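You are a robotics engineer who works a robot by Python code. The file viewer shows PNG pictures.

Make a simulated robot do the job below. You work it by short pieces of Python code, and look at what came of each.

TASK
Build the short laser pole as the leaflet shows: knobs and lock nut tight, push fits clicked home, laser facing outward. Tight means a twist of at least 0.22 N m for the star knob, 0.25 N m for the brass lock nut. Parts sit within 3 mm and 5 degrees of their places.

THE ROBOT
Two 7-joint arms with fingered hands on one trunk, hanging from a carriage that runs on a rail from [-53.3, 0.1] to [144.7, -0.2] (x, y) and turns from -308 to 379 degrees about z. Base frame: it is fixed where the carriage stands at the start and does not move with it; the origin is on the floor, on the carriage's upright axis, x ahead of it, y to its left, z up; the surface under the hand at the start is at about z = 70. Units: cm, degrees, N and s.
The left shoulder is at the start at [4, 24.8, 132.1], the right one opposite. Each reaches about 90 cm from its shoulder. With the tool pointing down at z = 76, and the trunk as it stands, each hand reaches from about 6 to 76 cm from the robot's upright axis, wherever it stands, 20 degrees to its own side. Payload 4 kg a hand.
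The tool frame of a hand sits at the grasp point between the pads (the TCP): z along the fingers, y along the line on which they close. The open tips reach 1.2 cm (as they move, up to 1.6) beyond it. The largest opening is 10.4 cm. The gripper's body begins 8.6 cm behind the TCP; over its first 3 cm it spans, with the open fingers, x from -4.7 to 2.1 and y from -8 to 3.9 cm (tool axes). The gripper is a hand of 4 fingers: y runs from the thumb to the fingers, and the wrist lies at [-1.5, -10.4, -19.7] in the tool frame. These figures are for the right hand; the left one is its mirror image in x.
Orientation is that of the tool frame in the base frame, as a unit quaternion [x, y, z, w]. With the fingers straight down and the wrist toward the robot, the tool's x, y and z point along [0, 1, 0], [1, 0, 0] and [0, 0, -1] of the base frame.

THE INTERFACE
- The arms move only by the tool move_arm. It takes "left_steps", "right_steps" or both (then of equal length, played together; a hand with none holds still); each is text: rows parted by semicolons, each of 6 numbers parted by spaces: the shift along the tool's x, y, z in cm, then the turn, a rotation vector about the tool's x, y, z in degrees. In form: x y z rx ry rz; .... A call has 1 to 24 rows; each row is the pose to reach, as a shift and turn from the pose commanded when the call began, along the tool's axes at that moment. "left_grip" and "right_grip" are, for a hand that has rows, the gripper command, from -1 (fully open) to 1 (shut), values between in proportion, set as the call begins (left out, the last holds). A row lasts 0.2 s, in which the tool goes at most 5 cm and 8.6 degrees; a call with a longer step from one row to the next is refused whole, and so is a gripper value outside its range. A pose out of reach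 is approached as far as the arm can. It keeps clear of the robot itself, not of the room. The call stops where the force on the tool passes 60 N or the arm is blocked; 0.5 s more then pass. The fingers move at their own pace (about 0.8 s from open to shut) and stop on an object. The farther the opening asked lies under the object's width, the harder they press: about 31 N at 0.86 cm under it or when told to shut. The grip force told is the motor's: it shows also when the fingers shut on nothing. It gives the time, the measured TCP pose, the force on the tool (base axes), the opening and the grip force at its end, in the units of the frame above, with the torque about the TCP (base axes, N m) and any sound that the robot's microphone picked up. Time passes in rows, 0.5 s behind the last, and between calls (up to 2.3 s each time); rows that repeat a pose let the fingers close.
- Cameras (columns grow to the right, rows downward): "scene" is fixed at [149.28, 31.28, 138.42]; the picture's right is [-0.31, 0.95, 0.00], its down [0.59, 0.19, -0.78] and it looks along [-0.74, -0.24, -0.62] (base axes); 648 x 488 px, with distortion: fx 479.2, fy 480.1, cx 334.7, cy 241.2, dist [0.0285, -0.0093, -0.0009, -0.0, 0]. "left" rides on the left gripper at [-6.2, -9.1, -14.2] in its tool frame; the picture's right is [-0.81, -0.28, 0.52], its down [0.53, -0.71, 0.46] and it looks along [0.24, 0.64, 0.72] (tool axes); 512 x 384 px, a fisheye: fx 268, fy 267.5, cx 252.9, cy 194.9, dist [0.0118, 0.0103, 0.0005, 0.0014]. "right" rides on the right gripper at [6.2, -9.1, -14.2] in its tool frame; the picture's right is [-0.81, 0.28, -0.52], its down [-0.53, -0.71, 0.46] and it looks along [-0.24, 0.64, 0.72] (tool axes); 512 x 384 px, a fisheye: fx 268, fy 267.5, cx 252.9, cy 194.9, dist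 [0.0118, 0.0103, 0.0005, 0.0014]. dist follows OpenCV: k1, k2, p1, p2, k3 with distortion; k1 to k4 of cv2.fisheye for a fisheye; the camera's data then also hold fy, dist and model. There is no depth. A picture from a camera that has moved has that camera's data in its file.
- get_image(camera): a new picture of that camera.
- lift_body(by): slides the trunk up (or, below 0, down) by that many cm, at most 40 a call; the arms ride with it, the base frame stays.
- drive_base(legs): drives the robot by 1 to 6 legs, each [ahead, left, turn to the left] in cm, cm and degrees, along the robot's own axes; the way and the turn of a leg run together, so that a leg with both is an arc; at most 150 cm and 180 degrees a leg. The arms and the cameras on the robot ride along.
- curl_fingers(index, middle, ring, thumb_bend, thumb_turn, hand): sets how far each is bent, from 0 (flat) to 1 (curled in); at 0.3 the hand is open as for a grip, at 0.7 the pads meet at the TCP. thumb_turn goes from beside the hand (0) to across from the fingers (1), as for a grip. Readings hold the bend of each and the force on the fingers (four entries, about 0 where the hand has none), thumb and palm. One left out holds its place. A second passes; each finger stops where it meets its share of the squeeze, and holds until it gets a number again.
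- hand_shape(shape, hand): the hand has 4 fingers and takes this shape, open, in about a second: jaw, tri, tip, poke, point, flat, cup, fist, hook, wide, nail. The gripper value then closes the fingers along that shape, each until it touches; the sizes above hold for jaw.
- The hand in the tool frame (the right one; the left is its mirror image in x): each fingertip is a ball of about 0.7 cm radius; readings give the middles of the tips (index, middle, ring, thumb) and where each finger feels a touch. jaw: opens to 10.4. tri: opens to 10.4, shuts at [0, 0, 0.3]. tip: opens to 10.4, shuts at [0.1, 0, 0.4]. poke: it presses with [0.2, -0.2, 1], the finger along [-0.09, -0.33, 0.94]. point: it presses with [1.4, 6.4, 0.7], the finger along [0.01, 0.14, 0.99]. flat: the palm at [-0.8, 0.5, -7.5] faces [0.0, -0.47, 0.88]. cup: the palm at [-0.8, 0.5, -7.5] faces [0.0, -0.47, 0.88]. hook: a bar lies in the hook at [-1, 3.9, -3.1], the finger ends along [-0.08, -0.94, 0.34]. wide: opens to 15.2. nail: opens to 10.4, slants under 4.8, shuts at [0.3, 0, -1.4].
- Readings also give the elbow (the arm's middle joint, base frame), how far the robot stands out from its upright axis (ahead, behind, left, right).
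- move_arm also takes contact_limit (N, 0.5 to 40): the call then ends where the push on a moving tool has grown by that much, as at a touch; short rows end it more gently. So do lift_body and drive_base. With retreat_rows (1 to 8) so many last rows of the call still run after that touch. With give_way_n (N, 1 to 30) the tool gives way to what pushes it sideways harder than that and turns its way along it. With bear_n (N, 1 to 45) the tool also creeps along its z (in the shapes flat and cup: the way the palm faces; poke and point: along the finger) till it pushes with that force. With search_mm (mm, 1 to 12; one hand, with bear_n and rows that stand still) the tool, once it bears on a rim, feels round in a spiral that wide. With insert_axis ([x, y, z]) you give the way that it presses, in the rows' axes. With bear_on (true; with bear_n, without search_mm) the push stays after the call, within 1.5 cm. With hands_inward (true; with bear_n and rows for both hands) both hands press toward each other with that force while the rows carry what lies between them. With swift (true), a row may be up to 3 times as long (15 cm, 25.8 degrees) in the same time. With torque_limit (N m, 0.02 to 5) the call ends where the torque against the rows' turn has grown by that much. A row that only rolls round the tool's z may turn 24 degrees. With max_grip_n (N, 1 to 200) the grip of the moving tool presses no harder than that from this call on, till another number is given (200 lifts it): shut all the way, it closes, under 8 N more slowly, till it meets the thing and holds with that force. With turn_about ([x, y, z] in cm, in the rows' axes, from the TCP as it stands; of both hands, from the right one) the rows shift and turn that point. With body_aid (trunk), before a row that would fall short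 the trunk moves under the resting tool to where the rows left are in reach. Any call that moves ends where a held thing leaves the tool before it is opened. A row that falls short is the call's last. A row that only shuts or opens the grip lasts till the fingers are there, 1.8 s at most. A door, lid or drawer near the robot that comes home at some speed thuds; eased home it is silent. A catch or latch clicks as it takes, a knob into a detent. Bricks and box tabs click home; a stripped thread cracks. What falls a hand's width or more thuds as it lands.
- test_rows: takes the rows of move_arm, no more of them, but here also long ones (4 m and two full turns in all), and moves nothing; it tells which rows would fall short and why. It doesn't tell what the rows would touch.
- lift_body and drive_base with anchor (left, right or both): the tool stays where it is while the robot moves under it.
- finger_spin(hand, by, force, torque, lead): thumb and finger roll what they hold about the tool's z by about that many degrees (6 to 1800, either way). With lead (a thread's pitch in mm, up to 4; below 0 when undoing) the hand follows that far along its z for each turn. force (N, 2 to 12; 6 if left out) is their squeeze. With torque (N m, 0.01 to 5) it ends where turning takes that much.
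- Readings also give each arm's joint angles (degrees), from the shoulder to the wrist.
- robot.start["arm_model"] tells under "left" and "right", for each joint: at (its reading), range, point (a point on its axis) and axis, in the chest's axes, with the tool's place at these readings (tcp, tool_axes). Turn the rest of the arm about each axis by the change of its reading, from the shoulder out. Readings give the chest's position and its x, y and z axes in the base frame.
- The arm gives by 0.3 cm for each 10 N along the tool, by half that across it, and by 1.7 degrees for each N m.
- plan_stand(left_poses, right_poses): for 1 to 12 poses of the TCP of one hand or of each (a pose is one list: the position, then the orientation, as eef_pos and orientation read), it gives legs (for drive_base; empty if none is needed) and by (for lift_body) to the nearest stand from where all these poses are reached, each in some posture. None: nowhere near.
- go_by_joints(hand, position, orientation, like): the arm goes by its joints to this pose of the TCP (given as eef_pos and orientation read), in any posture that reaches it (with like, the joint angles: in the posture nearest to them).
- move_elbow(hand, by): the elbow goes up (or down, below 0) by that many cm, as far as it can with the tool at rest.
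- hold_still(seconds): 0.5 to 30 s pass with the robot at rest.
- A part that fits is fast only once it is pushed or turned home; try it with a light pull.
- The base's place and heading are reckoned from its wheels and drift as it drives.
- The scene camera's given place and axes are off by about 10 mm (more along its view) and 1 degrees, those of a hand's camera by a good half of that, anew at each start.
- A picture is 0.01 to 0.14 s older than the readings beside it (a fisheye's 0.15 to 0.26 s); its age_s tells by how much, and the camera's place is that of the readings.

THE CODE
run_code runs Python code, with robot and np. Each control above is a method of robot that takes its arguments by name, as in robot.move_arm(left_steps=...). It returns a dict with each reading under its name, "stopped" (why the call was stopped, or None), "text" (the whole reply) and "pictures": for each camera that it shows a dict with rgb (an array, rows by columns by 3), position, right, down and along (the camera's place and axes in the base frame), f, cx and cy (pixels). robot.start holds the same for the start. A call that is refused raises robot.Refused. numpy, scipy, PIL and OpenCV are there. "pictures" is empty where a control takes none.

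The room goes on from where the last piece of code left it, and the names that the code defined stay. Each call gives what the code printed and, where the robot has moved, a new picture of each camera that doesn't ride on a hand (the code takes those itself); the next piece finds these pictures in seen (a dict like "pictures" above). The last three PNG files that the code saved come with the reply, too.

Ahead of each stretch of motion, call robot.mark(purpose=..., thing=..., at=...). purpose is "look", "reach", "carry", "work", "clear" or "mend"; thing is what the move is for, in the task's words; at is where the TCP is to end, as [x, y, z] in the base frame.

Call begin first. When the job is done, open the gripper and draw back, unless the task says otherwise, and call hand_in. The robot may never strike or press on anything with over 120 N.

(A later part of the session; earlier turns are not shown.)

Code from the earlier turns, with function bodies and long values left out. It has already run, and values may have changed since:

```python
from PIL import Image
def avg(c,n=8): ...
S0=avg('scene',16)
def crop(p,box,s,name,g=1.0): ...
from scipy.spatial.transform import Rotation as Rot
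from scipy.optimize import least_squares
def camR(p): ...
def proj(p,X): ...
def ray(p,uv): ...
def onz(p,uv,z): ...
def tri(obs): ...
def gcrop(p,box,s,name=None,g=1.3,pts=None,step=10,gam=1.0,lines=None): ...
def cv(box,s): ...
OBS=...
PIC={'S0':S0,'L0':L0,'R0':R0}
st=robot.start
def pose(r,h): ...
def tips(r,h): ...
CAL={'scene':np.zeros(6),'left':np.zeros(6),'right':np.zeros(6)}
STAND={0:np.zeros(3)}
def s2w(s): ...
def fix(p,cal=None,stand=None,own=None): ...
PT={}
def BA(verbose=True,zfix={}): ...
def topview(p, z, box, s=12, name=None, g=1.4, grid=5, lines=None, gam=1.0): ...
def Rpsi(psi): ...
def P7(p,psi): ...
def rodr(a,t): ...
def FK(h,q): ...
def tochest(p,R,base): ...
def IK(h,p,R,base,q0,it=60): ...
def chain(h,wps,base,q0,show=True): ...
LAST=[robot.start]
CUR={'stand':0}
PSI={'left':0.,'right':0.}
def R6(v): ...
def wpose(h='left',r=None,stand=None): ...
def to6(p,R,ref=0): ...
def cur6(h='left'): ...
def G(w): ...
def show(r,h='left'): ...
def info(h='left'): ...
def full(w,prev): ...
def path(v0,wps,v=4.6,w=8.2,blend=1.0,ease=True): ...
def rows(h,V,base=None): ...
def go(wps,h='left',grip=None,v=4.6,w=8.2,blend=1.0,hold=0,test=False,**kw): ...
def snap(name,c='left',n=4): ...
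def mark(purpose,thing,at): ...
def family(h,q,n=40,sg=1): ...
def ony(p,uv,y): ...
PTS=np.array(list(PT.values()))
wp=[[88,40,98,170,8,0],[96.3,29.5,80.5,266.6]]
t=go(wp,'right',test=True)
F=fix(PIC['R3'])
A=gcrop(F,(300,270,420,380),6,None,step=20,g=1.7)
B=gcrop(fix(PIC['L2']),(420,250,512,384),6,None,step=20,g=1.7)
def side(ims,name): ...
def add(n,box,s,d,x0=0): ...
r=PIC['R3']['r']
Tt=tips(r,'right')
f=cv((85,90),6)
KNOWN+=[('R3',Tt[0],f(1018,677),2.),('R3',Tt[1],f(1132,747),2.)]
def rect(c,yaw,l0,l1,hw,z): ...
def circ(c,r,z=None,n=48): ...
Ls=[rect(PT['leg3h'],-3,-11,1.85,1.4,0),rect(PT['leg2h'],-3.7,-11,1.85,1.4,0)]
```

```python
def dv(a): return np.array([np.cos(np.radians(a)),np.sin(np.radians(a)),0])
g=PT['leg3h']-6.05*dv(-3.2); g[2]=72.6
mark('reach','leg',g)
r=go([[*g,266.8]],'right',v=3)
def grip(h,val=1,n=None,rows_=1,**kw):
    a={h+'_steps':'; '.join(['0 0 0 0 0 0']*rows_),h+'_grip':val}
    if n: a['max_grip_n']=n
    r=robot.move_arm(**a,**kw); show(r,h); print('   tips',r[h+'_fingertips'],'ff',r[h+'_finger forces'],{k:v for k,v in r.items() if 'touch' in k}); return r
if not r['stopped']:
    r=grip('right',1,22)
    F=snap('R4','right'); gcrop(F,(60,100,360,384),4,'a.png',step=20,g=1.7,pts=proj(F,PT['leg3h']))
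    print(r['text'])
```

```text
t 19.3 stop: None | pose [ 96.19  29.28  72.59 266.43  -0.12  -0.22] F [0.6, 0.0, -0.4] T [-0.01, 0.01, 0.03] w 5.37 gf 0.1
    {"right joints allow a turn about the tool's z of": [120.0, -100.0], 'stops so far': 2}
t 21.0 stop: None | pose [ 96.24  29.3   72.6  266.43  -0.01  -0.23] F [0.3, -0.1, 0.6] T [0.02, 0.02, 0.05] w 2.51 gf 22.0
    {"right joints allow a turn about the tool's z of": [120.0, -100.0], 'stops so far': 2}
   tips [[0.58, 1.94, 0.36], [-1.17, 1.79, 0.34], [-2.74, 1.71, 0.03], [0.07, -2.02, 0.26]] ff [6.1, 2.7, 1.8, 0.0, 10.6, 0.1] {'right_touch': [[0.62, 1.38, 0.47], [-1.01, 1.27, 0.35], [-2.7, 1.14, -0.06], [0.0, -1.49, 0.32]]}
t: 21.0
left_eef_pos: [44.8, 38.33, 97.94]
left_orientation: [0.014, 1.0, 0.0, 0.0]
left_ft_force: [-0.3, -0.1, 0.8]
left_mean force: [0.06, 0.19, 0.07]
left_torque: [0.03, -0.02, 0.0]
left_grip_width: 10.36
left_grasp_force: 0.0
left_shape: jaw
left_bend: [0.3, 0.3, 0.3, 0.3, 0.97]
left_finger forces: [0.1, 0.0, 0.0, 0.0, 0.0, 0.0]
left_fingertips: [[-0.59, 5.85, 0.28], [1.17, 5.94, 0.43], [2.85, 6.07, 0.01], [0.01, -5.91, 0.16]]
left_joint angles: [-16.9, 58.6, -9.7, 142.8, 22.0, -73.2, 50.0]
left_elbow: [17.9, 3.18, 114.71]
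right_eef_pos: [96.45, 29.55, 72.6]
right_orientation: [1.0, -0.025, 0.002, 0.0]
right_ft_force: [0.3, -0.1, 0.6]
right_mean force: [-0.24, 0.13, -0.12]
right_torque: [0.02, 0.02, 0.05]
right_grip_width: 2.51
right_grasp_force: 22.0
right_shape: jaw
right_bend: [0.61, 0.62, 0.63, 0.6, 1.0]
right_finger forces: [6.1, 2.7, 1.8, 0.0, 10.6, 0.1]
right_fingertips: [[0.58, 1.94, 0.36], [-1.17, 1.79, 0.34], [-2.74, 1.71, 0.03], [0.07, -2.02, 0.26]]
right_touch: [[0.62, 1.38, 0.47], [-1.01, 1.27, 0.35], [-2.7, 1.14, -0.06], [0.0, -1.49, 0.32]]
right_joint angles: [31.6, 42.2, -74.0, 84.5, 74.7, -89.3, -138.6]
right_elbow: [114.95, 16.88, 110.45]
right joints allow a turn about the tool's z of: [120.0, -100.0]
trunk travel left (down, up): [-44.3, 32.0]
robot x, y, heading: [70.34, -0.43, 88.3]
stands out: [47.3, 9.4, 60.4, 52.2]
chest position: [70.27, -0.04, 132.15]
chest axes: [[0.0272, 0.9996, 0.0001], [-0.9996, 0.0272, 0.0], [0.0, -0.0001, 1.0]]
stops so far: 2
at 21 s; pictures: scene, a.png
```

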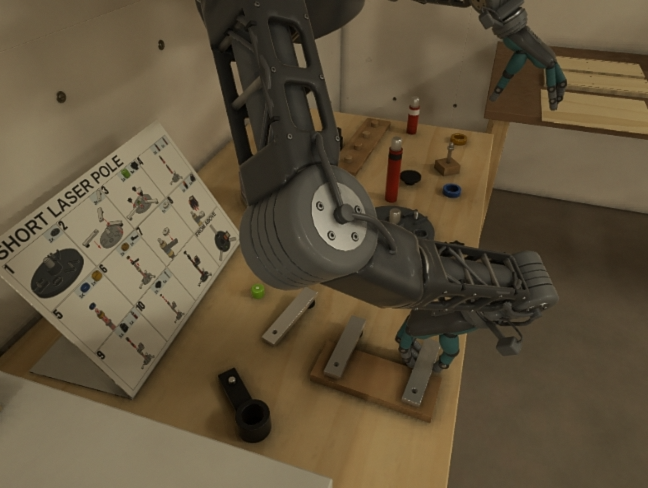

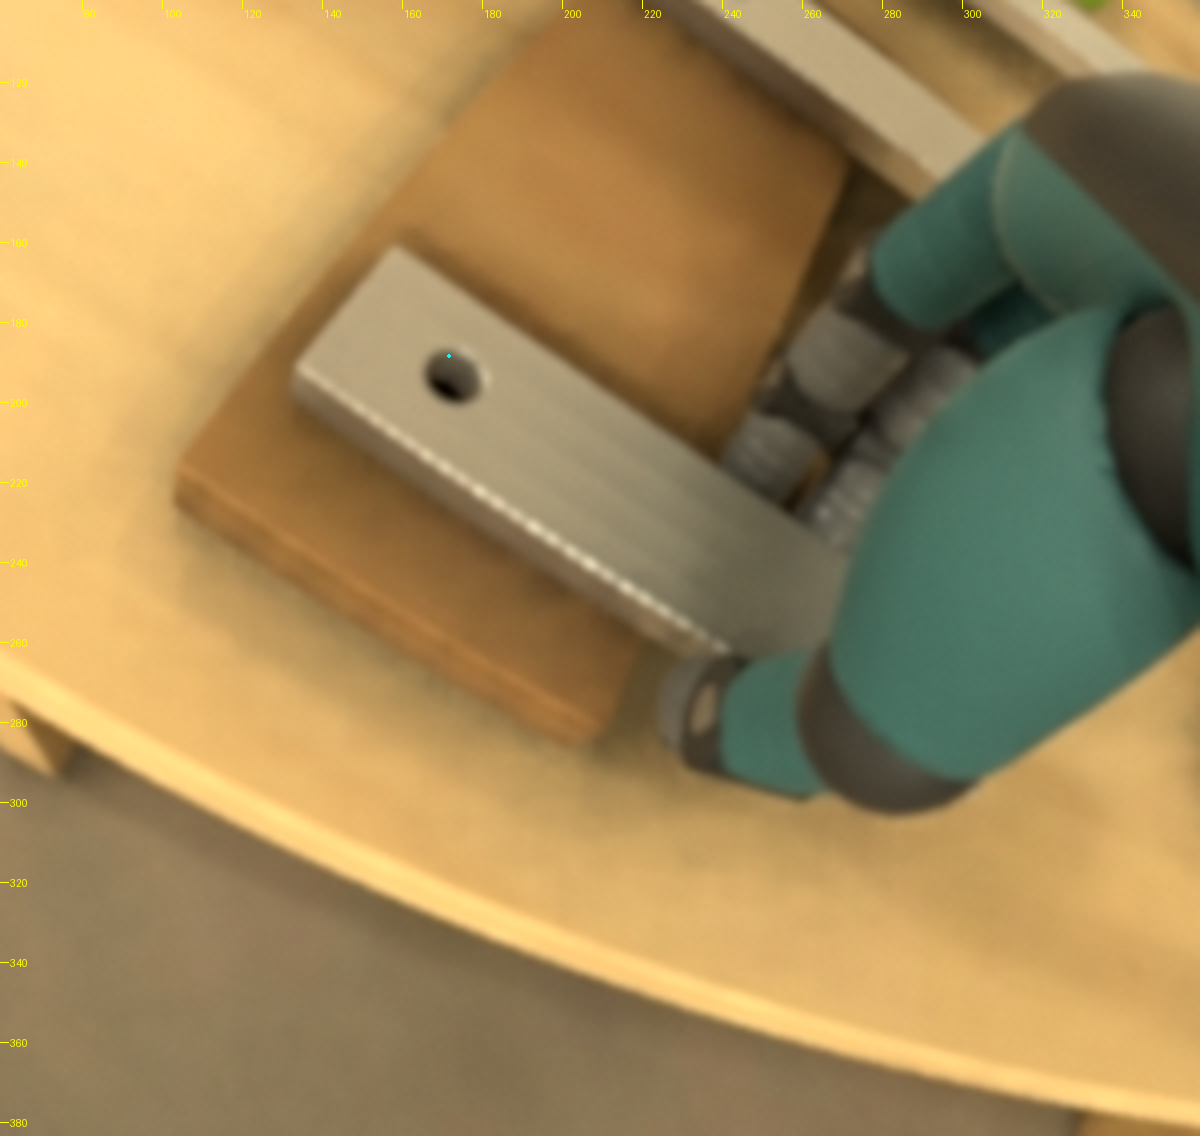

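```python
F=fix(PIC['R4']); SS=snap('S4','scene',8)
gcrop(F,(60,0,360,300),4,'a.png',step=20,g=1.5,pts=proj(F,np.array([PT[k] for k in ('leg3h','leg2h','leg1h','l3c1','l3c2','l2c1','l2c2','bd1','bd2','l1c1','l1c2','brpin')])))
Ls=[rect(PT['leg3h'],-3.2,-11,1.85,1.4,0),rect(PT['leg2h'],-3.7,-11,1.85,1.4,0)]
side([topview(F,PT['leg3h'][2],(87,108,11,35),32,lines=Ls,grid=2),topview(SS,PT['leg3h'][2],(87,108,11,35),32,lines=Ls,grid=2)],'b.png')
```

```text
at 21 s; pictures: a.png, b.png
```

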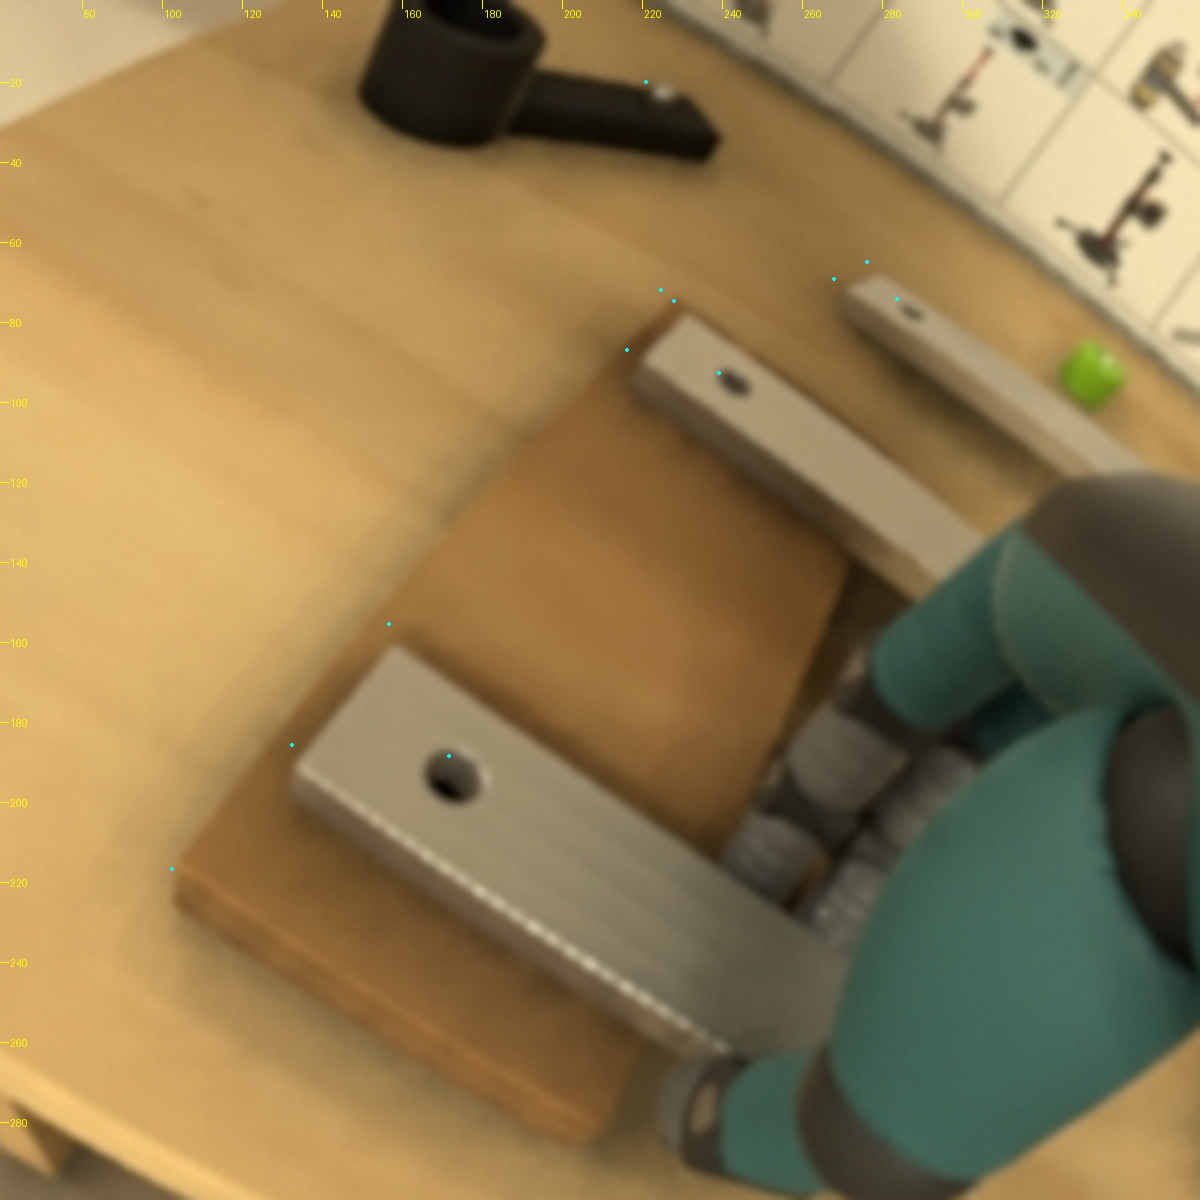

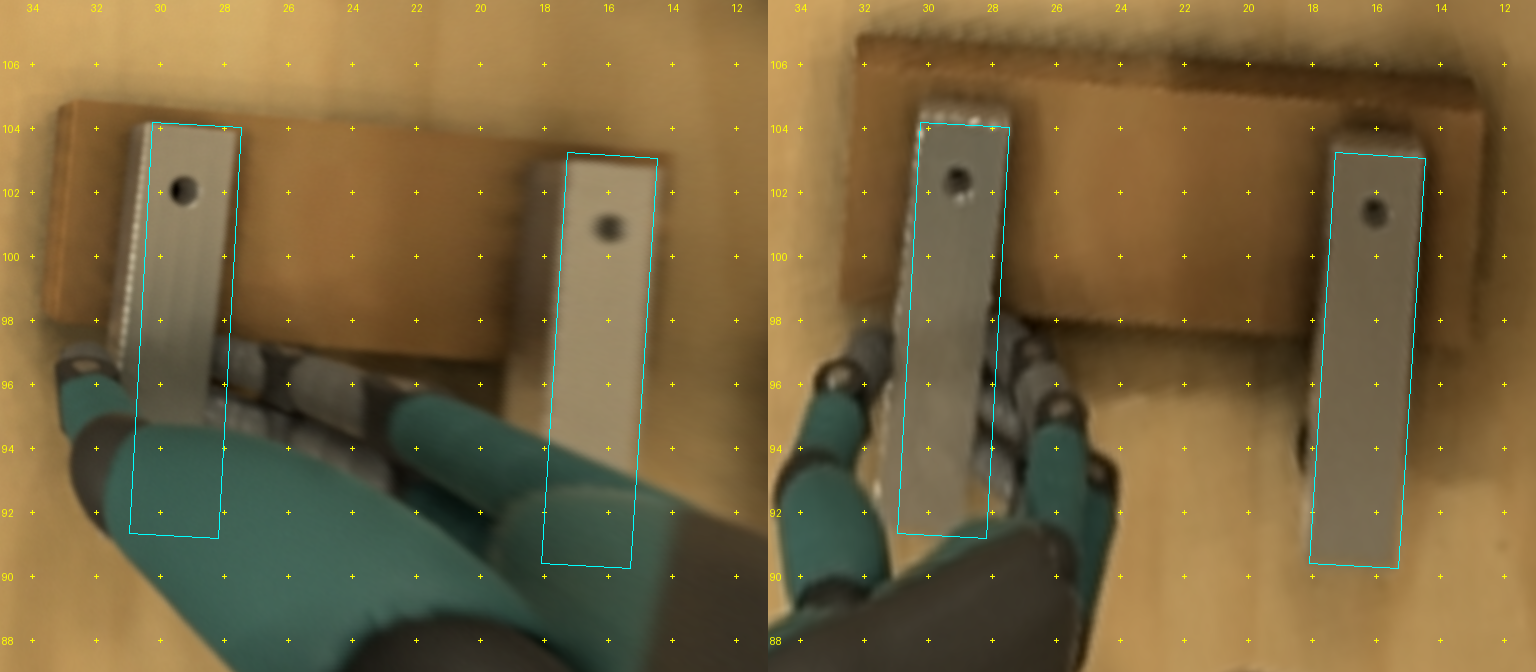

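```python
import inspect
SIG=[.08,.08,.08,.3,.3,.3]
def BA(verbose=False,zfix={},only=None):
    names=[k for k in OBS if len(OBS[k])>=2]
    used=sorted({n for k in names for n,_ in OBS[k]}|{k[0] for k in KNOWN})
    hp=[n for n in used if PIC[n]['cam']!='scene']
    sts=[s for s in STAND if s!=0]
    X0=[tri([(fix(PIC[n]),np.array(uv)) for n,uv in OBS[k]])[0] if k not in PT else PT[k] for k in names]
    x0=np.r_[CAL['scene'],CAL['left'],CAL['right'],np.ravel([STAND[s] for s in sts]),np.ravel([PIC[n].get('own',np.zeros(6)) for n in hp]),np.ravel(X0)]
    i1=18+3*len(sts); i2=i1+6*len(hp)
    byp={n:[(i,uv) for i,k in enumerate(names) for m,uv in OBS[k] if m==n] for n in used}
    def un(x):
        cal={'scene':x[:6],'left':x[6:12],'right':x[12:18]}
        S={0:np.zeros(3)}; S.update({s:x[18+3*i:21+3*i] for i,s in enumerate(sts)})
        return cal,S,{n:x[i1+6*i:i1+6*i+6] for i,n in enumerate(hp)},x[i2:].reshape(-1,3)
    def res(x):
        cal,S,own,X=un(x); r=[cal['scene']/[1,1,1.5,1,1,1],cal['left']/[.5,.5,.8,.5,.5,.5],cal['right']/[.5,.5,.8,.5,.5,.5]]
        for s in sts: r.append(S[s]/[1,.5,.6])
        for n in hp: r.append(own[n]/SIG)
        F={n:fix(PIC[n],cal,S,own.get(n)) for n in used}
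        for n in used:
            if byp[n]: r.append(((proj(F[n],X[[i for i,_ in byp[n]]])-np.array([uv for _,uv in byp[n]]))/.5).ravel())
        for n,Xk,uv,s in KNOWN:
            if PIC[n]['cam']=='scene':
                Rs,ts=s2w(S[PIC[n]['stand']]); r.append((proj(F[n],Rs@Xk+ts)[0]-uv)/s)
            else: r.append((proj(fix(PIC[n],cal,{PIC[n]['stand']:np.zeros(3)},np.zeros(6)),Xk)[0]-uv)/s)
        for k,(z,s) in zfix.items(): r.append([(X[names.index(k),2]-z)/s])
        return np.concatenate(r)
    o=least_squares(res,x0,loss='soft_l1',f_scale=2,max_nfev=12)
    cal,S,own,X=un(o.x); CAL.update(cal); STAND.update(S)
    for n in hp: PIC[n]['own']=own[n]
    for k,x in zip(names,X):
        PT[k]=x; e=[np.linalg.norm(proj(fix(PIC[n]),x)[0]-uv) for n,uv in OBS[k]]
        if verbose or max(e)>1.2 or (only and k in only): print(k,x,' '.join('%s:%.1f'%(n,a) for (n,_),a in zip(OBS[k],e)))
    print(CAL,STAND,'cost %.0f'%o.cost); print({n:own[n] for n in hp[-30:]})
add('R4',(60,0),4,{'leg2h':(734,382),'leg1h':(912,312),'l2c1':(688,313),'l2c2':(640,360),'l1c1':(880,274),'l1c2':(846,291),'brpin':(663,91),'bd2':(175,873),'vial':(1101,356)})
BA(only=['leg3h','studA','studB','studC','hubtop','bd2','leg2h'])
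F=fix(PIC['R4']); f=cv((60,0),4)
for q in [(453,776),(396,645),(297,765),(725,1047),(800,912)]: print(onz(F,f(*q),72.8))
```

```text
hubtop [61.39 16.98 76.74] S0:0.1 L0:0.3 R0:0.3
studA [67.38 19.77 73.67] S0:0.1 L0:0.4 R0:0.4
studB [60.61 10.18 73.65] S0:0.2 L0:0.7 R0:0.7
studC [55.76 20.95 73.76] S0:0.3 L0:0.0 L2:0.2
vial [88.54 -3.98 71.85] S0:1.0 L0:0.6 R0:1.3 R3:0.8 R4:0.8
leg2h [101.22  16.07  72.87] S0:0.3 L0:0.3 R0:0.3 R3:0.2 R4:0.2
leg3h [102.17  29.03  72.83] S0:0.4 L0:0.4 R0:0.4 R3:0.2
bd2 [105.04  32.41  71.81] R3:0.4 S0:1.2 R4:0.3
{'scene': array([-0.57, -0.7 ,  2.2 , -0.39,  0.41, -0.31]), 'left': array([-0.06, -0.23,  1.56,  0.1 , -0.13, -0.35]), 'right': array([ 0.3 ,  0.15,  0.24, -0.45,  0.26, -0.33])} {0: array([0., 0., 0.]), 1: array([-0., -0., -0.]), 2: array([-0.24,  0.1 , -0.32])} cost 41
{'L0': array([ 0.01,  0.02, -0.01, -0.01, -0.11,  0.04]), 'L2': array([-0.01,  0.  ,  0.01,  0.  ,  0.04,  0.13]), 'R0': array([ 0.  , -0.06,  0.01, -0.29,  0.14,  0.03]), 'R3': array([ 0.02,  0.04,  0.01, -0.08,  0.16, -0.71]), 'R4': array([-0.02, -0.04,  0.  , -0.03, -0.02,  0.29])}
[102.16  29.23  72.8 ]
[103.99  27.65  72.8 ]
[104.25  30.41  72.8 ]
[96.65 31.14 72.8 ]
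[96.03 28.24 72.8 ]
at 21 s; pictures: none, as the robot has not moved
```

```python
def eff(name):
    p=PIC[name]; h=p['cam']; tp,R=pose(p['r'],h); own=p.get('own',np.zeros(6)); c=np.array(p['position'])
    dR=Rot.from_rotvec(np.radians(own[3:])); tp=c+own[:3]+dR.apply(tp-c); R=dR*R
    Rs,ts=s2w(STAND[p['stand']]); return Rs@tp+ts,Rot.from_matrix(Rs)*R
def intool(name,X): p,R=eff(name); return R.inv().apply(np.array(X)-p)
def inworld(name,x): p,R=eff(name); return p+R.apply(x)
def locate(name,pairs,sig=None):
    p=PIC[name]; X=np.array([PT[a] if isinstance(a,str) else a for a,_ in pairs]); U=np.array([b for _,b in pairs])
    o=least_squares(lambda w:np.r_[w/(sig or [.15,.15,.1,.3,.3,.4]),((proj(fix(p,own=w),X)-U)/.6).ravel()],np.zeros(6))
    p['own']=o.x; print('own',o.x,'res',np.linalg.norm(proj(fix(p),X)-U,axis=1)); return fix(p)
holeT=intool('R4',[102.18,29.2,72.8]); print(holeT)
R=Rpsi(236.4); tgt=np.array([55.74,20.93,72.8])-R.apply(holeT); print(tgt)
c=cur6('right')
wp=[[*c[:2],78,c[3]],[88,29,80,260],[60,27,80,238],[*tgt[:2],77.6,236.4]]
t=go(wp,'right',test=True)
if 'every row' in t:
    mark('carry','leg',tgt); go(wp,'right'); info('right')
    F=snap('R5','right'); gcrop(F,(0,0,400,330),3.5,'a.png',step=20,g=1.5,pts=proj(F,np.r_[np.array(list(PT.values())),[inworld('R5',holeT)]]))
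```

```text
[ 5.83 -0.19 -0.17]
[50.78 24.   72.63]
12 rows: every row is in reach
t 23.9 stop: None | pose [ 51.13  23.77  77.57 236.58   0.04  -0.25] F [-0.5, -0.9, -1.9] T [-0.01, -0.01, -0.01] w 2.13 gf 21.8
    {"right joints allow a turn about the tool's z of": [130.0, -20.0], 'stops so far': 2}
{'right_grip_width': 2.13, 'right_grasp_force': 21.8, 'right_shape': 'jaw', 'right_bend': [0.62, 0.63, 0.64, 0.61, 1.0], 'right_finger forces': [11.2, 6.4, 3.0, 0.1, 20.5, 0.0], 'right_fingertips': [[0.53, 1.82, 0.38], [-1.15, 1.67, 0.36], [-2.88, 1.66, 0.0], [0.01, -1.94, 0.29]], 'right_touch': [[0.57, 1.44, 0.43], [-1.12, 1.23, 0.32], [-2.74, 1.12, -0.02], [-0.06, -1.54, 0.26]], 'right_joint angles': [36.6, -8.5, -85.7, 64.1, 74.1, -70.3, -82.6], 'right_elbow': [87.59, 22.43, 106.74]} [70.28, -0.05, 132.13]
at 24 s; pictures: scene, a.png
```

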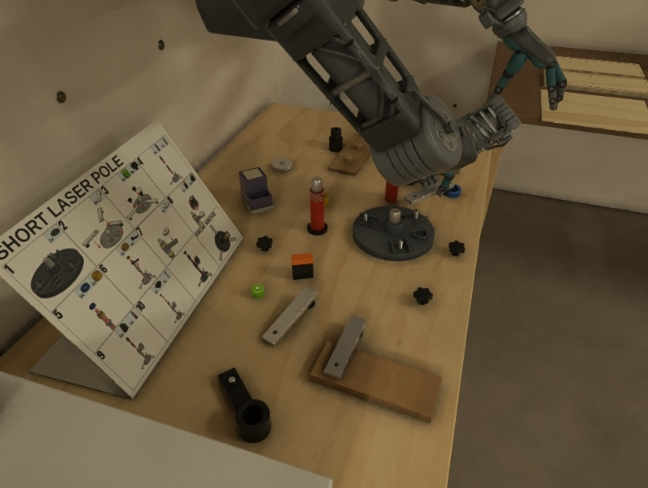

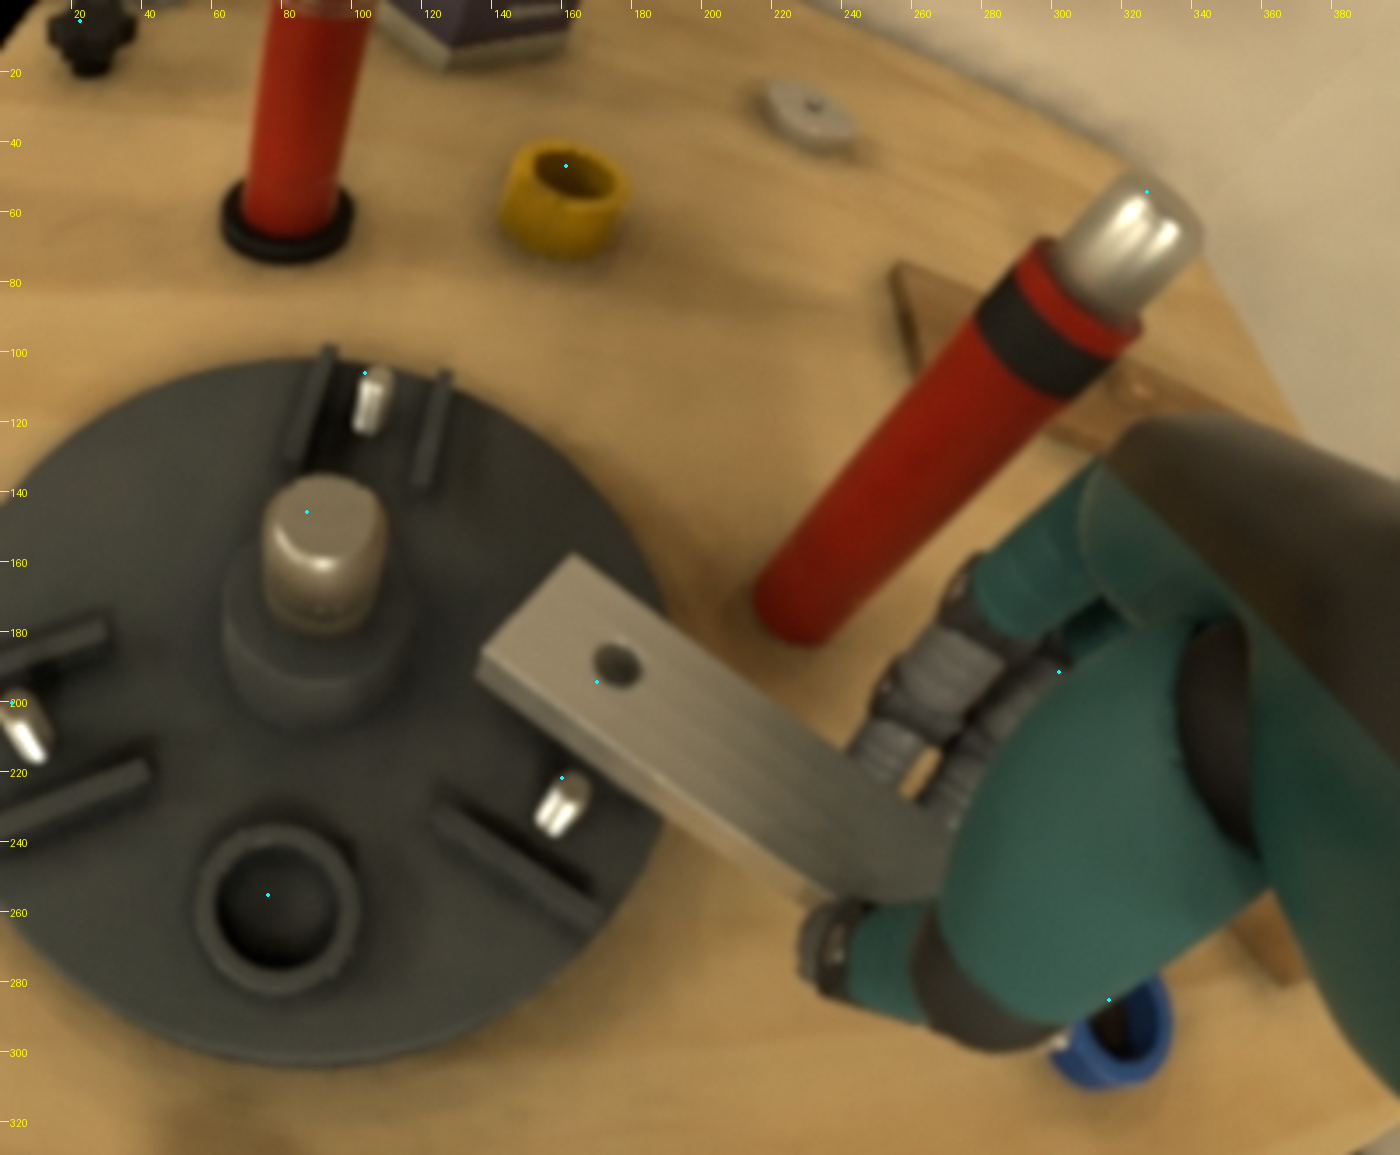

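```python
for n in ['L0','L1','L2','R0','R2','R3','R4','R5']:
    p=PIC[n]; r=p.get('r',st); tp,R=pose(r,p['cam']); print(n,R.inv().apply(np.array(p['position'])-tp),np.round(R.inv().as_matrix()@camR(p),4).T.ravel())
SS=snap('S5','scene',8)
gcrop(SS,(385,160,475,240),14,'a.png',g=1.8)
F=fix(PIC['R5']); gcrop(F,(0,90,260,310),5.5,'b.png',g=2,step=20)
```

```text
L0 [ -6.14  -9.07 -14.25] [-0.81 -0.28  0.52  0.53 -0.71  0.45  0.24  0.64  0.72]
L1 [ -6.23  -9.11 -14.44] [-0.81 -0.28  0.52  0.53 -0.71  0.46  0.24  0.64  0.73]
L2 [ -6.22  -9.06 -14.15] [-0.81 -0.27  0.52  0.53 -0.71  0.46  0.25  0.65  0.72]
R0 [  6.34  -9.02 -14.11] [-0.81  0.28 -0.52 -0.53 -0.71  0.46 -0.24  0.64  0.72]
R2 [  6.38  -9.04 -14.16] [-0.81  0.28 -0.52 -0.53 -0.71  0.45 -0.24  0.64  0.73]
R3 [  6.27  -9.03 -14.25] [-0.81  0.28 -0.52 -0.53 -0.71  0.46 -0.24  0.64  0.72]
R4 [  6.18  -9.12 -14.14] [-0.81  0.27 -0.52 -0.53 -0.71  0.46 -0.24  0.64  0.73]
R5 [  6.12  -9.05 -14.33] [-0.81  0.28 -0.52 -0.53 -0.71  0.45 -0.24  0.64  0.72]
at 24 s; pictures: a.png, b.png
```

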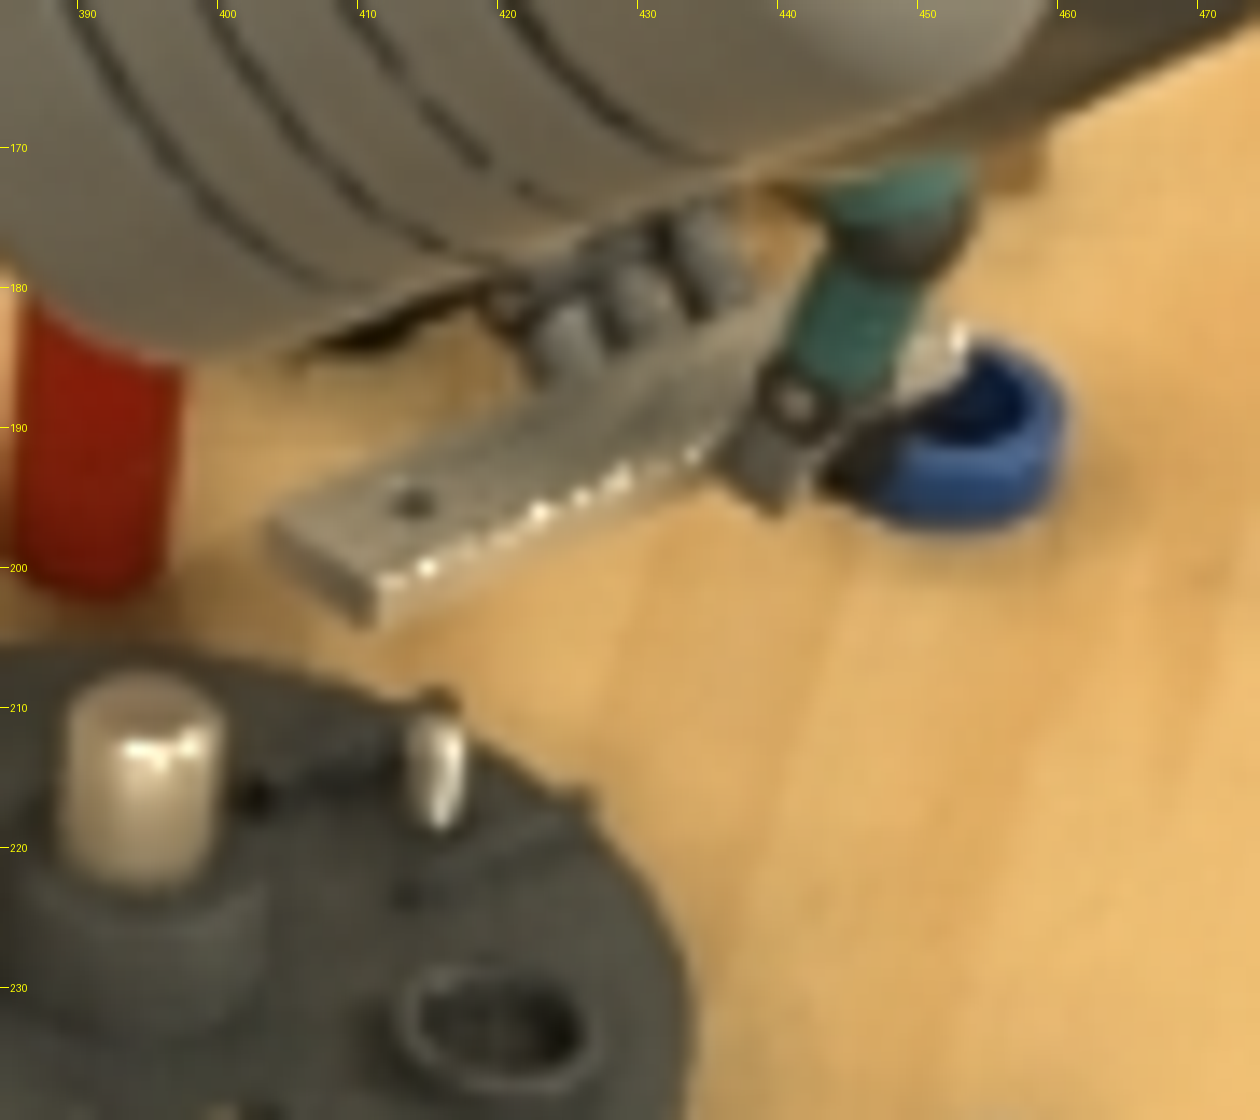

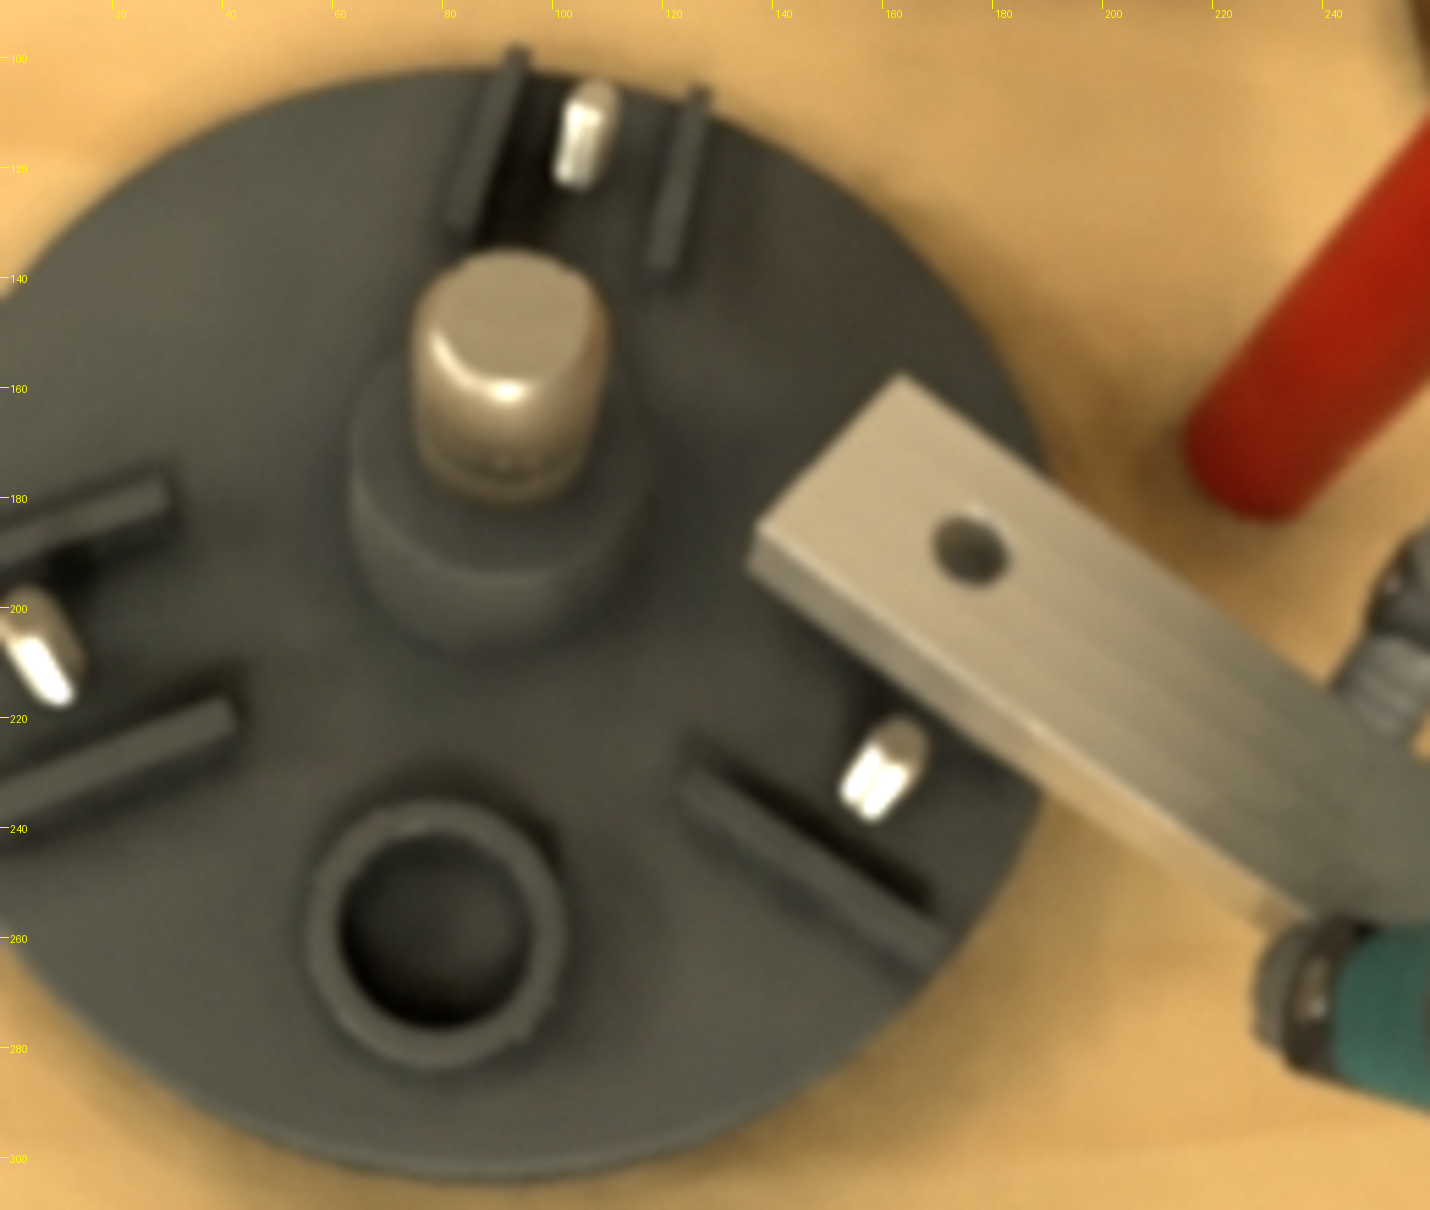

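```python
def orth(M): u,s,vt=np.linalg.svd(M); return u@vt
Ms=[];Ps=[]; MX=np.diag([-1.,1,1])
for n in ['L0','L1','L2','R0','R2','R3','R4','R5']:
    p=PIC[n]; tp,R=pose(p.get('r',st),p['cam']); M=R.inv().as_matrix()@camR(p); Ms.append(M if p['cam']=='right' else MX@M@MX)
Mspec=orth(np.array([[-0.81,0.28,-0.52],[-0.53,-0.71,0.46],[-0.24,0.64,0.72]]).T)
Mr=orth(0.6*np.mean(Ms,0)+0.4*Mspec); print(np.round(Mr.T,4).tolist(),np.degrees(Rot.from_matrix(orth(np.mean(Ms,0)).T@Mspec).as_rotvec()))
MOUNT={'right':(np.array([6.22,-9.08,-14.2]),Mr),'left':(np.array([-6.22,-9.08,-14.2]),MX@Mr@MX)}
def cam2tool(q,h):
    R=camR(q)@MOUNT[h][1].T; return np.array(q['position'])-R@MOUNT[h][0],Rot.from_matrix(R)
Z6={k:np.zeros(6) for k in CAL}
def eff(name): p=PIC[name]; return cam2tool(fix(p,Z6),p['cam'])
# fingertip constraints: re-express through the picture's own pose
KN=[]
for n,Xk,uv,s in KNOWN:
    if PIC[n]['cam']!='scene':
        p=PIC[n]; tp,R=pose(p.get('r',st),p['cam']); x=R.inv().apply(Xk-tp); t2,R2=cam2tool(p,p['cam']); Xk=t2+R2.apply(x)
    KN.append((n,Xk,uv,s))
KNOWN=KN
EK={}
RM=np.diag([.08**2]*3+[np.radians(.25)**2]*3)
def ek_reset(h,r): p,R=pose(r,h); EK[h]=[p,R,RM*1.2]
def ek_meas(h,p,R,Rm=None):
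    p0,R0_,Pm=EK[h]; Rm=RM if Rm is None else Rm; y=np.r_[p-p0,(R*R0_.inv()).as_rotvec()]; S=Pm+Rm
    d2=y@np.linalg.solve(S,y)
    if d2>30: print('   filter reset %.0f'%d2,y[:3],np.degrees(y[3:])); EK[h]=[p,R,RM*1.2]; return
    K=Pm@np.linalg.inv(S); d=K@y; EK[h]=[p0+d[:3],Rot.from_rotvec(d[3:])*R0_,(np.eye(6)-K)@Pm]
def ek_pred(h,row):
    p,R,Pm=EK[h]; d=R.apply(row[:3]); A=np.eye(6); A[:3,3:]=-np.array([[0,-d[2],d[1]],[d[2],0,-d[0]],[-d[1],d[0],0]])
    k=min(1,np.linalg.norm(d)/20+np.linalg.norm(row[3:])/60+.2)
    EK[h]=[p+d,R*Rot.from_rotvec(np.radians(row[3:])),A@Pm@A.T+k*np.diag([.03**2]*3+[np.radians(.06)**2]*3)]
def wpose(h='left'):
    p,R,_=EK[h]; Rs,ts=s2w(STAND[CUR['stand']]); return Rs@p+ts,Rot.from_matrix(Rs)*R
for h in('left','right'): ek_reset(h,LAST[0])
ek_meas('left',*cam2tool(PIC['L2'],'left')); ek_meas('right',*cam2tool(PIC['R5'],'right'))
LOG=[]
def show(r,h='left'):
    LAST[0]=r; v=cur6(h); PSI[h]=v[3]; p,R=pose(r,h); Rs,ts=s2w(STAND[CUR['stand']]); m=to6(Rs@p+ts,Rot.from_matrix(Rs)*R,v[3])
    print('t',r['t'],'stop:',r['stopped'],'| est',v,'meas',m,'F',r.get(h+'_mean force',r[h+'_ft_force']),'T',r[h+'_torque'],'w',r[h+'_grip_width'],'gf',r[h+'_grasp_force'])
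    skip=('stopped','text','t','pictures','trunk travel left (down, up)','robot x, y, heading','stands out','chest position','chest axes','stops so far')
    ex={k:x for k,x in r.items() if k not in skip and not k.startswith(('left_','right_')) and 'joints allow' not in k}
    if ex: print('   ',ex)
    LOG.append(r); return r
def mv(**a):
    r=robot.move_arm(**a)
    for h in('left','right'):
        if h+'_steps' in a:
            if r['stopped'] or any(k in a for k in('bear_n','give_way_n','turn_about')): ek_reset(h,r)
            else: ek_pred(h,np.array(a[h+'_steps'].split(';')[-1].split(),float)); ek_meas(h,*pose(r,h))
    LAST[0]=r; return r
def go(wps,h='left',grip=None,v=4.6,w=8.2,blend=1.0,hold=0,test=False,**kw):
    V=path(cur6(h),wps,v,w,blend); V=np.r_[V,np.repeat(V[-1:],hold,0)]
    if test:
        idx=np.unique(np.linspace(0,len(V)-1,min(24,len(V))).round().astype(int))
        t=robot.test_rows(**{h+'_steps':rows(h,V[idx])})['text']; print(len(V),'rows:',t.split('\n')[0]); return t
    for part in np.array_split(V,int(np.ceil(len(V)/24))):
        a={h+'_steps':rows(h,part)}
        if grip is not None: a[h+'_grip']=grip
        r=mv(**a,**kw); PSI[h]=part[-1][3]; show(r,h)
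        if r['stopped']: break
    return r
def grip(h,val=1,n=None,rows_=1,**kw):
    a={h+'_steps':'; '.join(['0 0 0 0 0 0']*rows_),h+'_grip':val}
    if n: a['max_grip_n']=n
    r=mv(**a,**kw); show(r,h); fing(h); return r
def fing(h): r=LAST[0]; print('   tips',r[h+'_fingertips'],'ff',r[h+'_finger forces'],'touch',r.get(h+'_touch'))
def snap(name,c='left',n=4,upd=True):
    p=avg(c,n); p['cam']=c; p['stand']=CUR['stand']; p['r']=LAST[0]; PIC[name]=p
    if c!='scene' and upd:
        ek_meas(c,*cam2tool(p,c))
        tp,R,_=EK[c]; Rc=R.as_matrix()@MOUNT[c][1]
        p['own']=np.r_[tp+R.apply(MOUNT[c][0])-p['position'],np.degrees(Rot.from_matrix(Rc@camR(p).T).as_rotvec())]
    return fix(p)
add('R5',(0,90),5.5,{'hubtop':(510,318),'studB':(596,95),'studC':(903,735),'studA':(25,603),'socket':(437,933)})
add('R5',(0,0),3.5,{'yellow':(574,174),'disc':(815,103),'tube1top':(1168,203)})
add('S0',(220,80),5,{'disc':(311,412)})
add('S5',(385,160),14,{'hubtop':(147,708),'studC':(438,703),'socket':(503,1026)})
BA(only=['studA','studB','studC','hubtop','socket','yellow','disc','tube1top'])
F=fix(PIC['R5']); SS=fix(PIC['S5']); f=cv((0,90),5.5); g_=cv((385,160),14)
for a,b in [((972,551),(414,504)),((901,371),(268,522)),((756,526),(378,586))]:
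    X,e=tri([(F,np.array(f(*a))),(SS,np.array(g_(*b)))]); print(X,e,intool('R5',X))
print(to6(*eff('R5'),236),cur6('right'))
```

```text
[[-0.8105, 0.2758, -0.5167], [-0.5332, -0.7125, 0.4561], [-0.2423, 0.6452, 0.7246]] [ 0.16 -0.05 -0.04]
hubtop [61.41 17.05 76.76] S0:0.4 L0:0.3 R0:0.4 R5:0.2 S5:0.1
tube1top [47.37 13.47 86.76] S0:0.3 L0:0.2 R0:0.1 R5:0.1
studA [67.54 19.76 73.76] S0:0.4 L0:0.7 R0:0.9 R5:0.5
studB [60.66 10.23 73.68] S0:0.4 L0:0.7 R0:0.6 R5:0.1
studC [55.86 20.99 73.86] S0:0.2 L0:0.4 L2:0.5 R5:0.3 S5:0.6
socket [62.   23.23 72.44] S0:0.3 L0:0.8 R0:0.6 L2:0.3 R5:0.6 S5:0.2
yellow [55.11 -2.8  72.6 ] L0:0.3 R0:0.1 R5:0.2
vial [88.7  -3.94 71.88] S0:1.0 L0:0.7 R0:1.3 R3:0.8 R4:0.9
disc [ 41.61 -18.39  71.65] R5:0.1 S0:0.1
{'scene': array([-0.56, -0.57,  2.  , -0.36,  0.41, -0.33]), 'left': array([-0.09, -0.22,  1.59,  0.11, -0.29, -0.37]), 'right': array([ 0.21,  0.14,  0.28, -0.37,  0.35, -0.36])} {0: array([0., 0., 0.]), 1: array([-0.,  0.,  0.]), 2: array([ 0.02,  0.  , -0.1 ])} cost 50
{'L0': array([ 0.01, -0.  , -0.01, -0.05, -0.11, -0.03]), 'L2': array([-0.01,  0.01,  0.01,  0.05,  0.05,  0.16]), 'R0': array([-0.  , -0.07,  0.03, -0.24,  0.13, -0.01]), 'R3': array([ 0.02,  0.05,  0.02, -0.09,  0.2 , -0.98]), 'R4': array([-0.04, -0.06,  0.01, -0.04,  0.02,  0.04]), 'R5': array([ 0.02, -0.  , -0.05,  0.02, -0.03,  0.31])}
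[56.   20.2  77.79] [[0.4, -1.1], [0.2, 0.2]] [ 5.88  0.35 -0.13]
[56.73 17.89 77.56] [[-0.6, 1.2], [-0.2, -0.3]] [7.74 1.9  0.09]
[58.47 20.08 77.78] [[0.4, -1.2], [0.2, 0.2]] [ 8.01 -0.89 -0.11]
[ 51.26  23.69  77.65 237.06   0.17  -0.19] [ 51.27  23.71  77.65 236.77   0.1   -0.2 ]
at 24 s; pictures: none, as the robot has not moved
```

```python
HUB=np.mean([PT[k] for k in('studA','studB','studC')],0); print(HUB,[ (np.degrees(np.arctan2(*(PT[k]-HUB)[1::-1])),np.linalg.norm((PT[k]-HUB)[:2])) for k in('studA','studB','studC','socket')])
for q in [(972,551),(901,371),(1320,682),(756,526),(1290,890)]: print(onz(F,f(*q),77.78))
HY=24.2
Ls=[circ(HUB,9.0,0),circ(PT['socket'],1.25,0),circ(PT['socket'],1.6,0)]+[rect(HUB,HY+120*i,4.9,8.6,1.5,0) for i in range(3)]+[circ(HUB+6.8*dv(HY+120*i),.4,0) for i in range(3)]
lg=rect([55.97,20.25],-34,-11,1.9,1.4,77.78)
side([topview(F,72.45,(50,72,6,28),34,lines=Ls,grid=2,g=2),topview(F,77.78,(46,62,14,30),45,lines=[lg],grid=2,g=2)],'a.png')
gcrop(SS,(385,160,475,240),12,'b.png',g=1.8,lines=[proj(SS,lg),proj(SS,lg-[0,0,1])])
```

```text
[61.35 16.99 73.77] [(np.float64(24.078770185934566), np.float64(6.775094792858834)), (np.float64(-95.85320324209455), np.float64(6.793178163803425)), (np.float64(143.98070193540946), np.float64(6.791128920716489)), (np.float64(84.04126499902392), np.float64(6.271838582802341))]
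[56.03 20.28 77.78]
[56.75 17.94 77.78]
[51.79 21.74 77.78]
[58.49 20.16 77.78]
[52.75 24.31 77.78]
at 24 s; pictures: a.png, b.png
```

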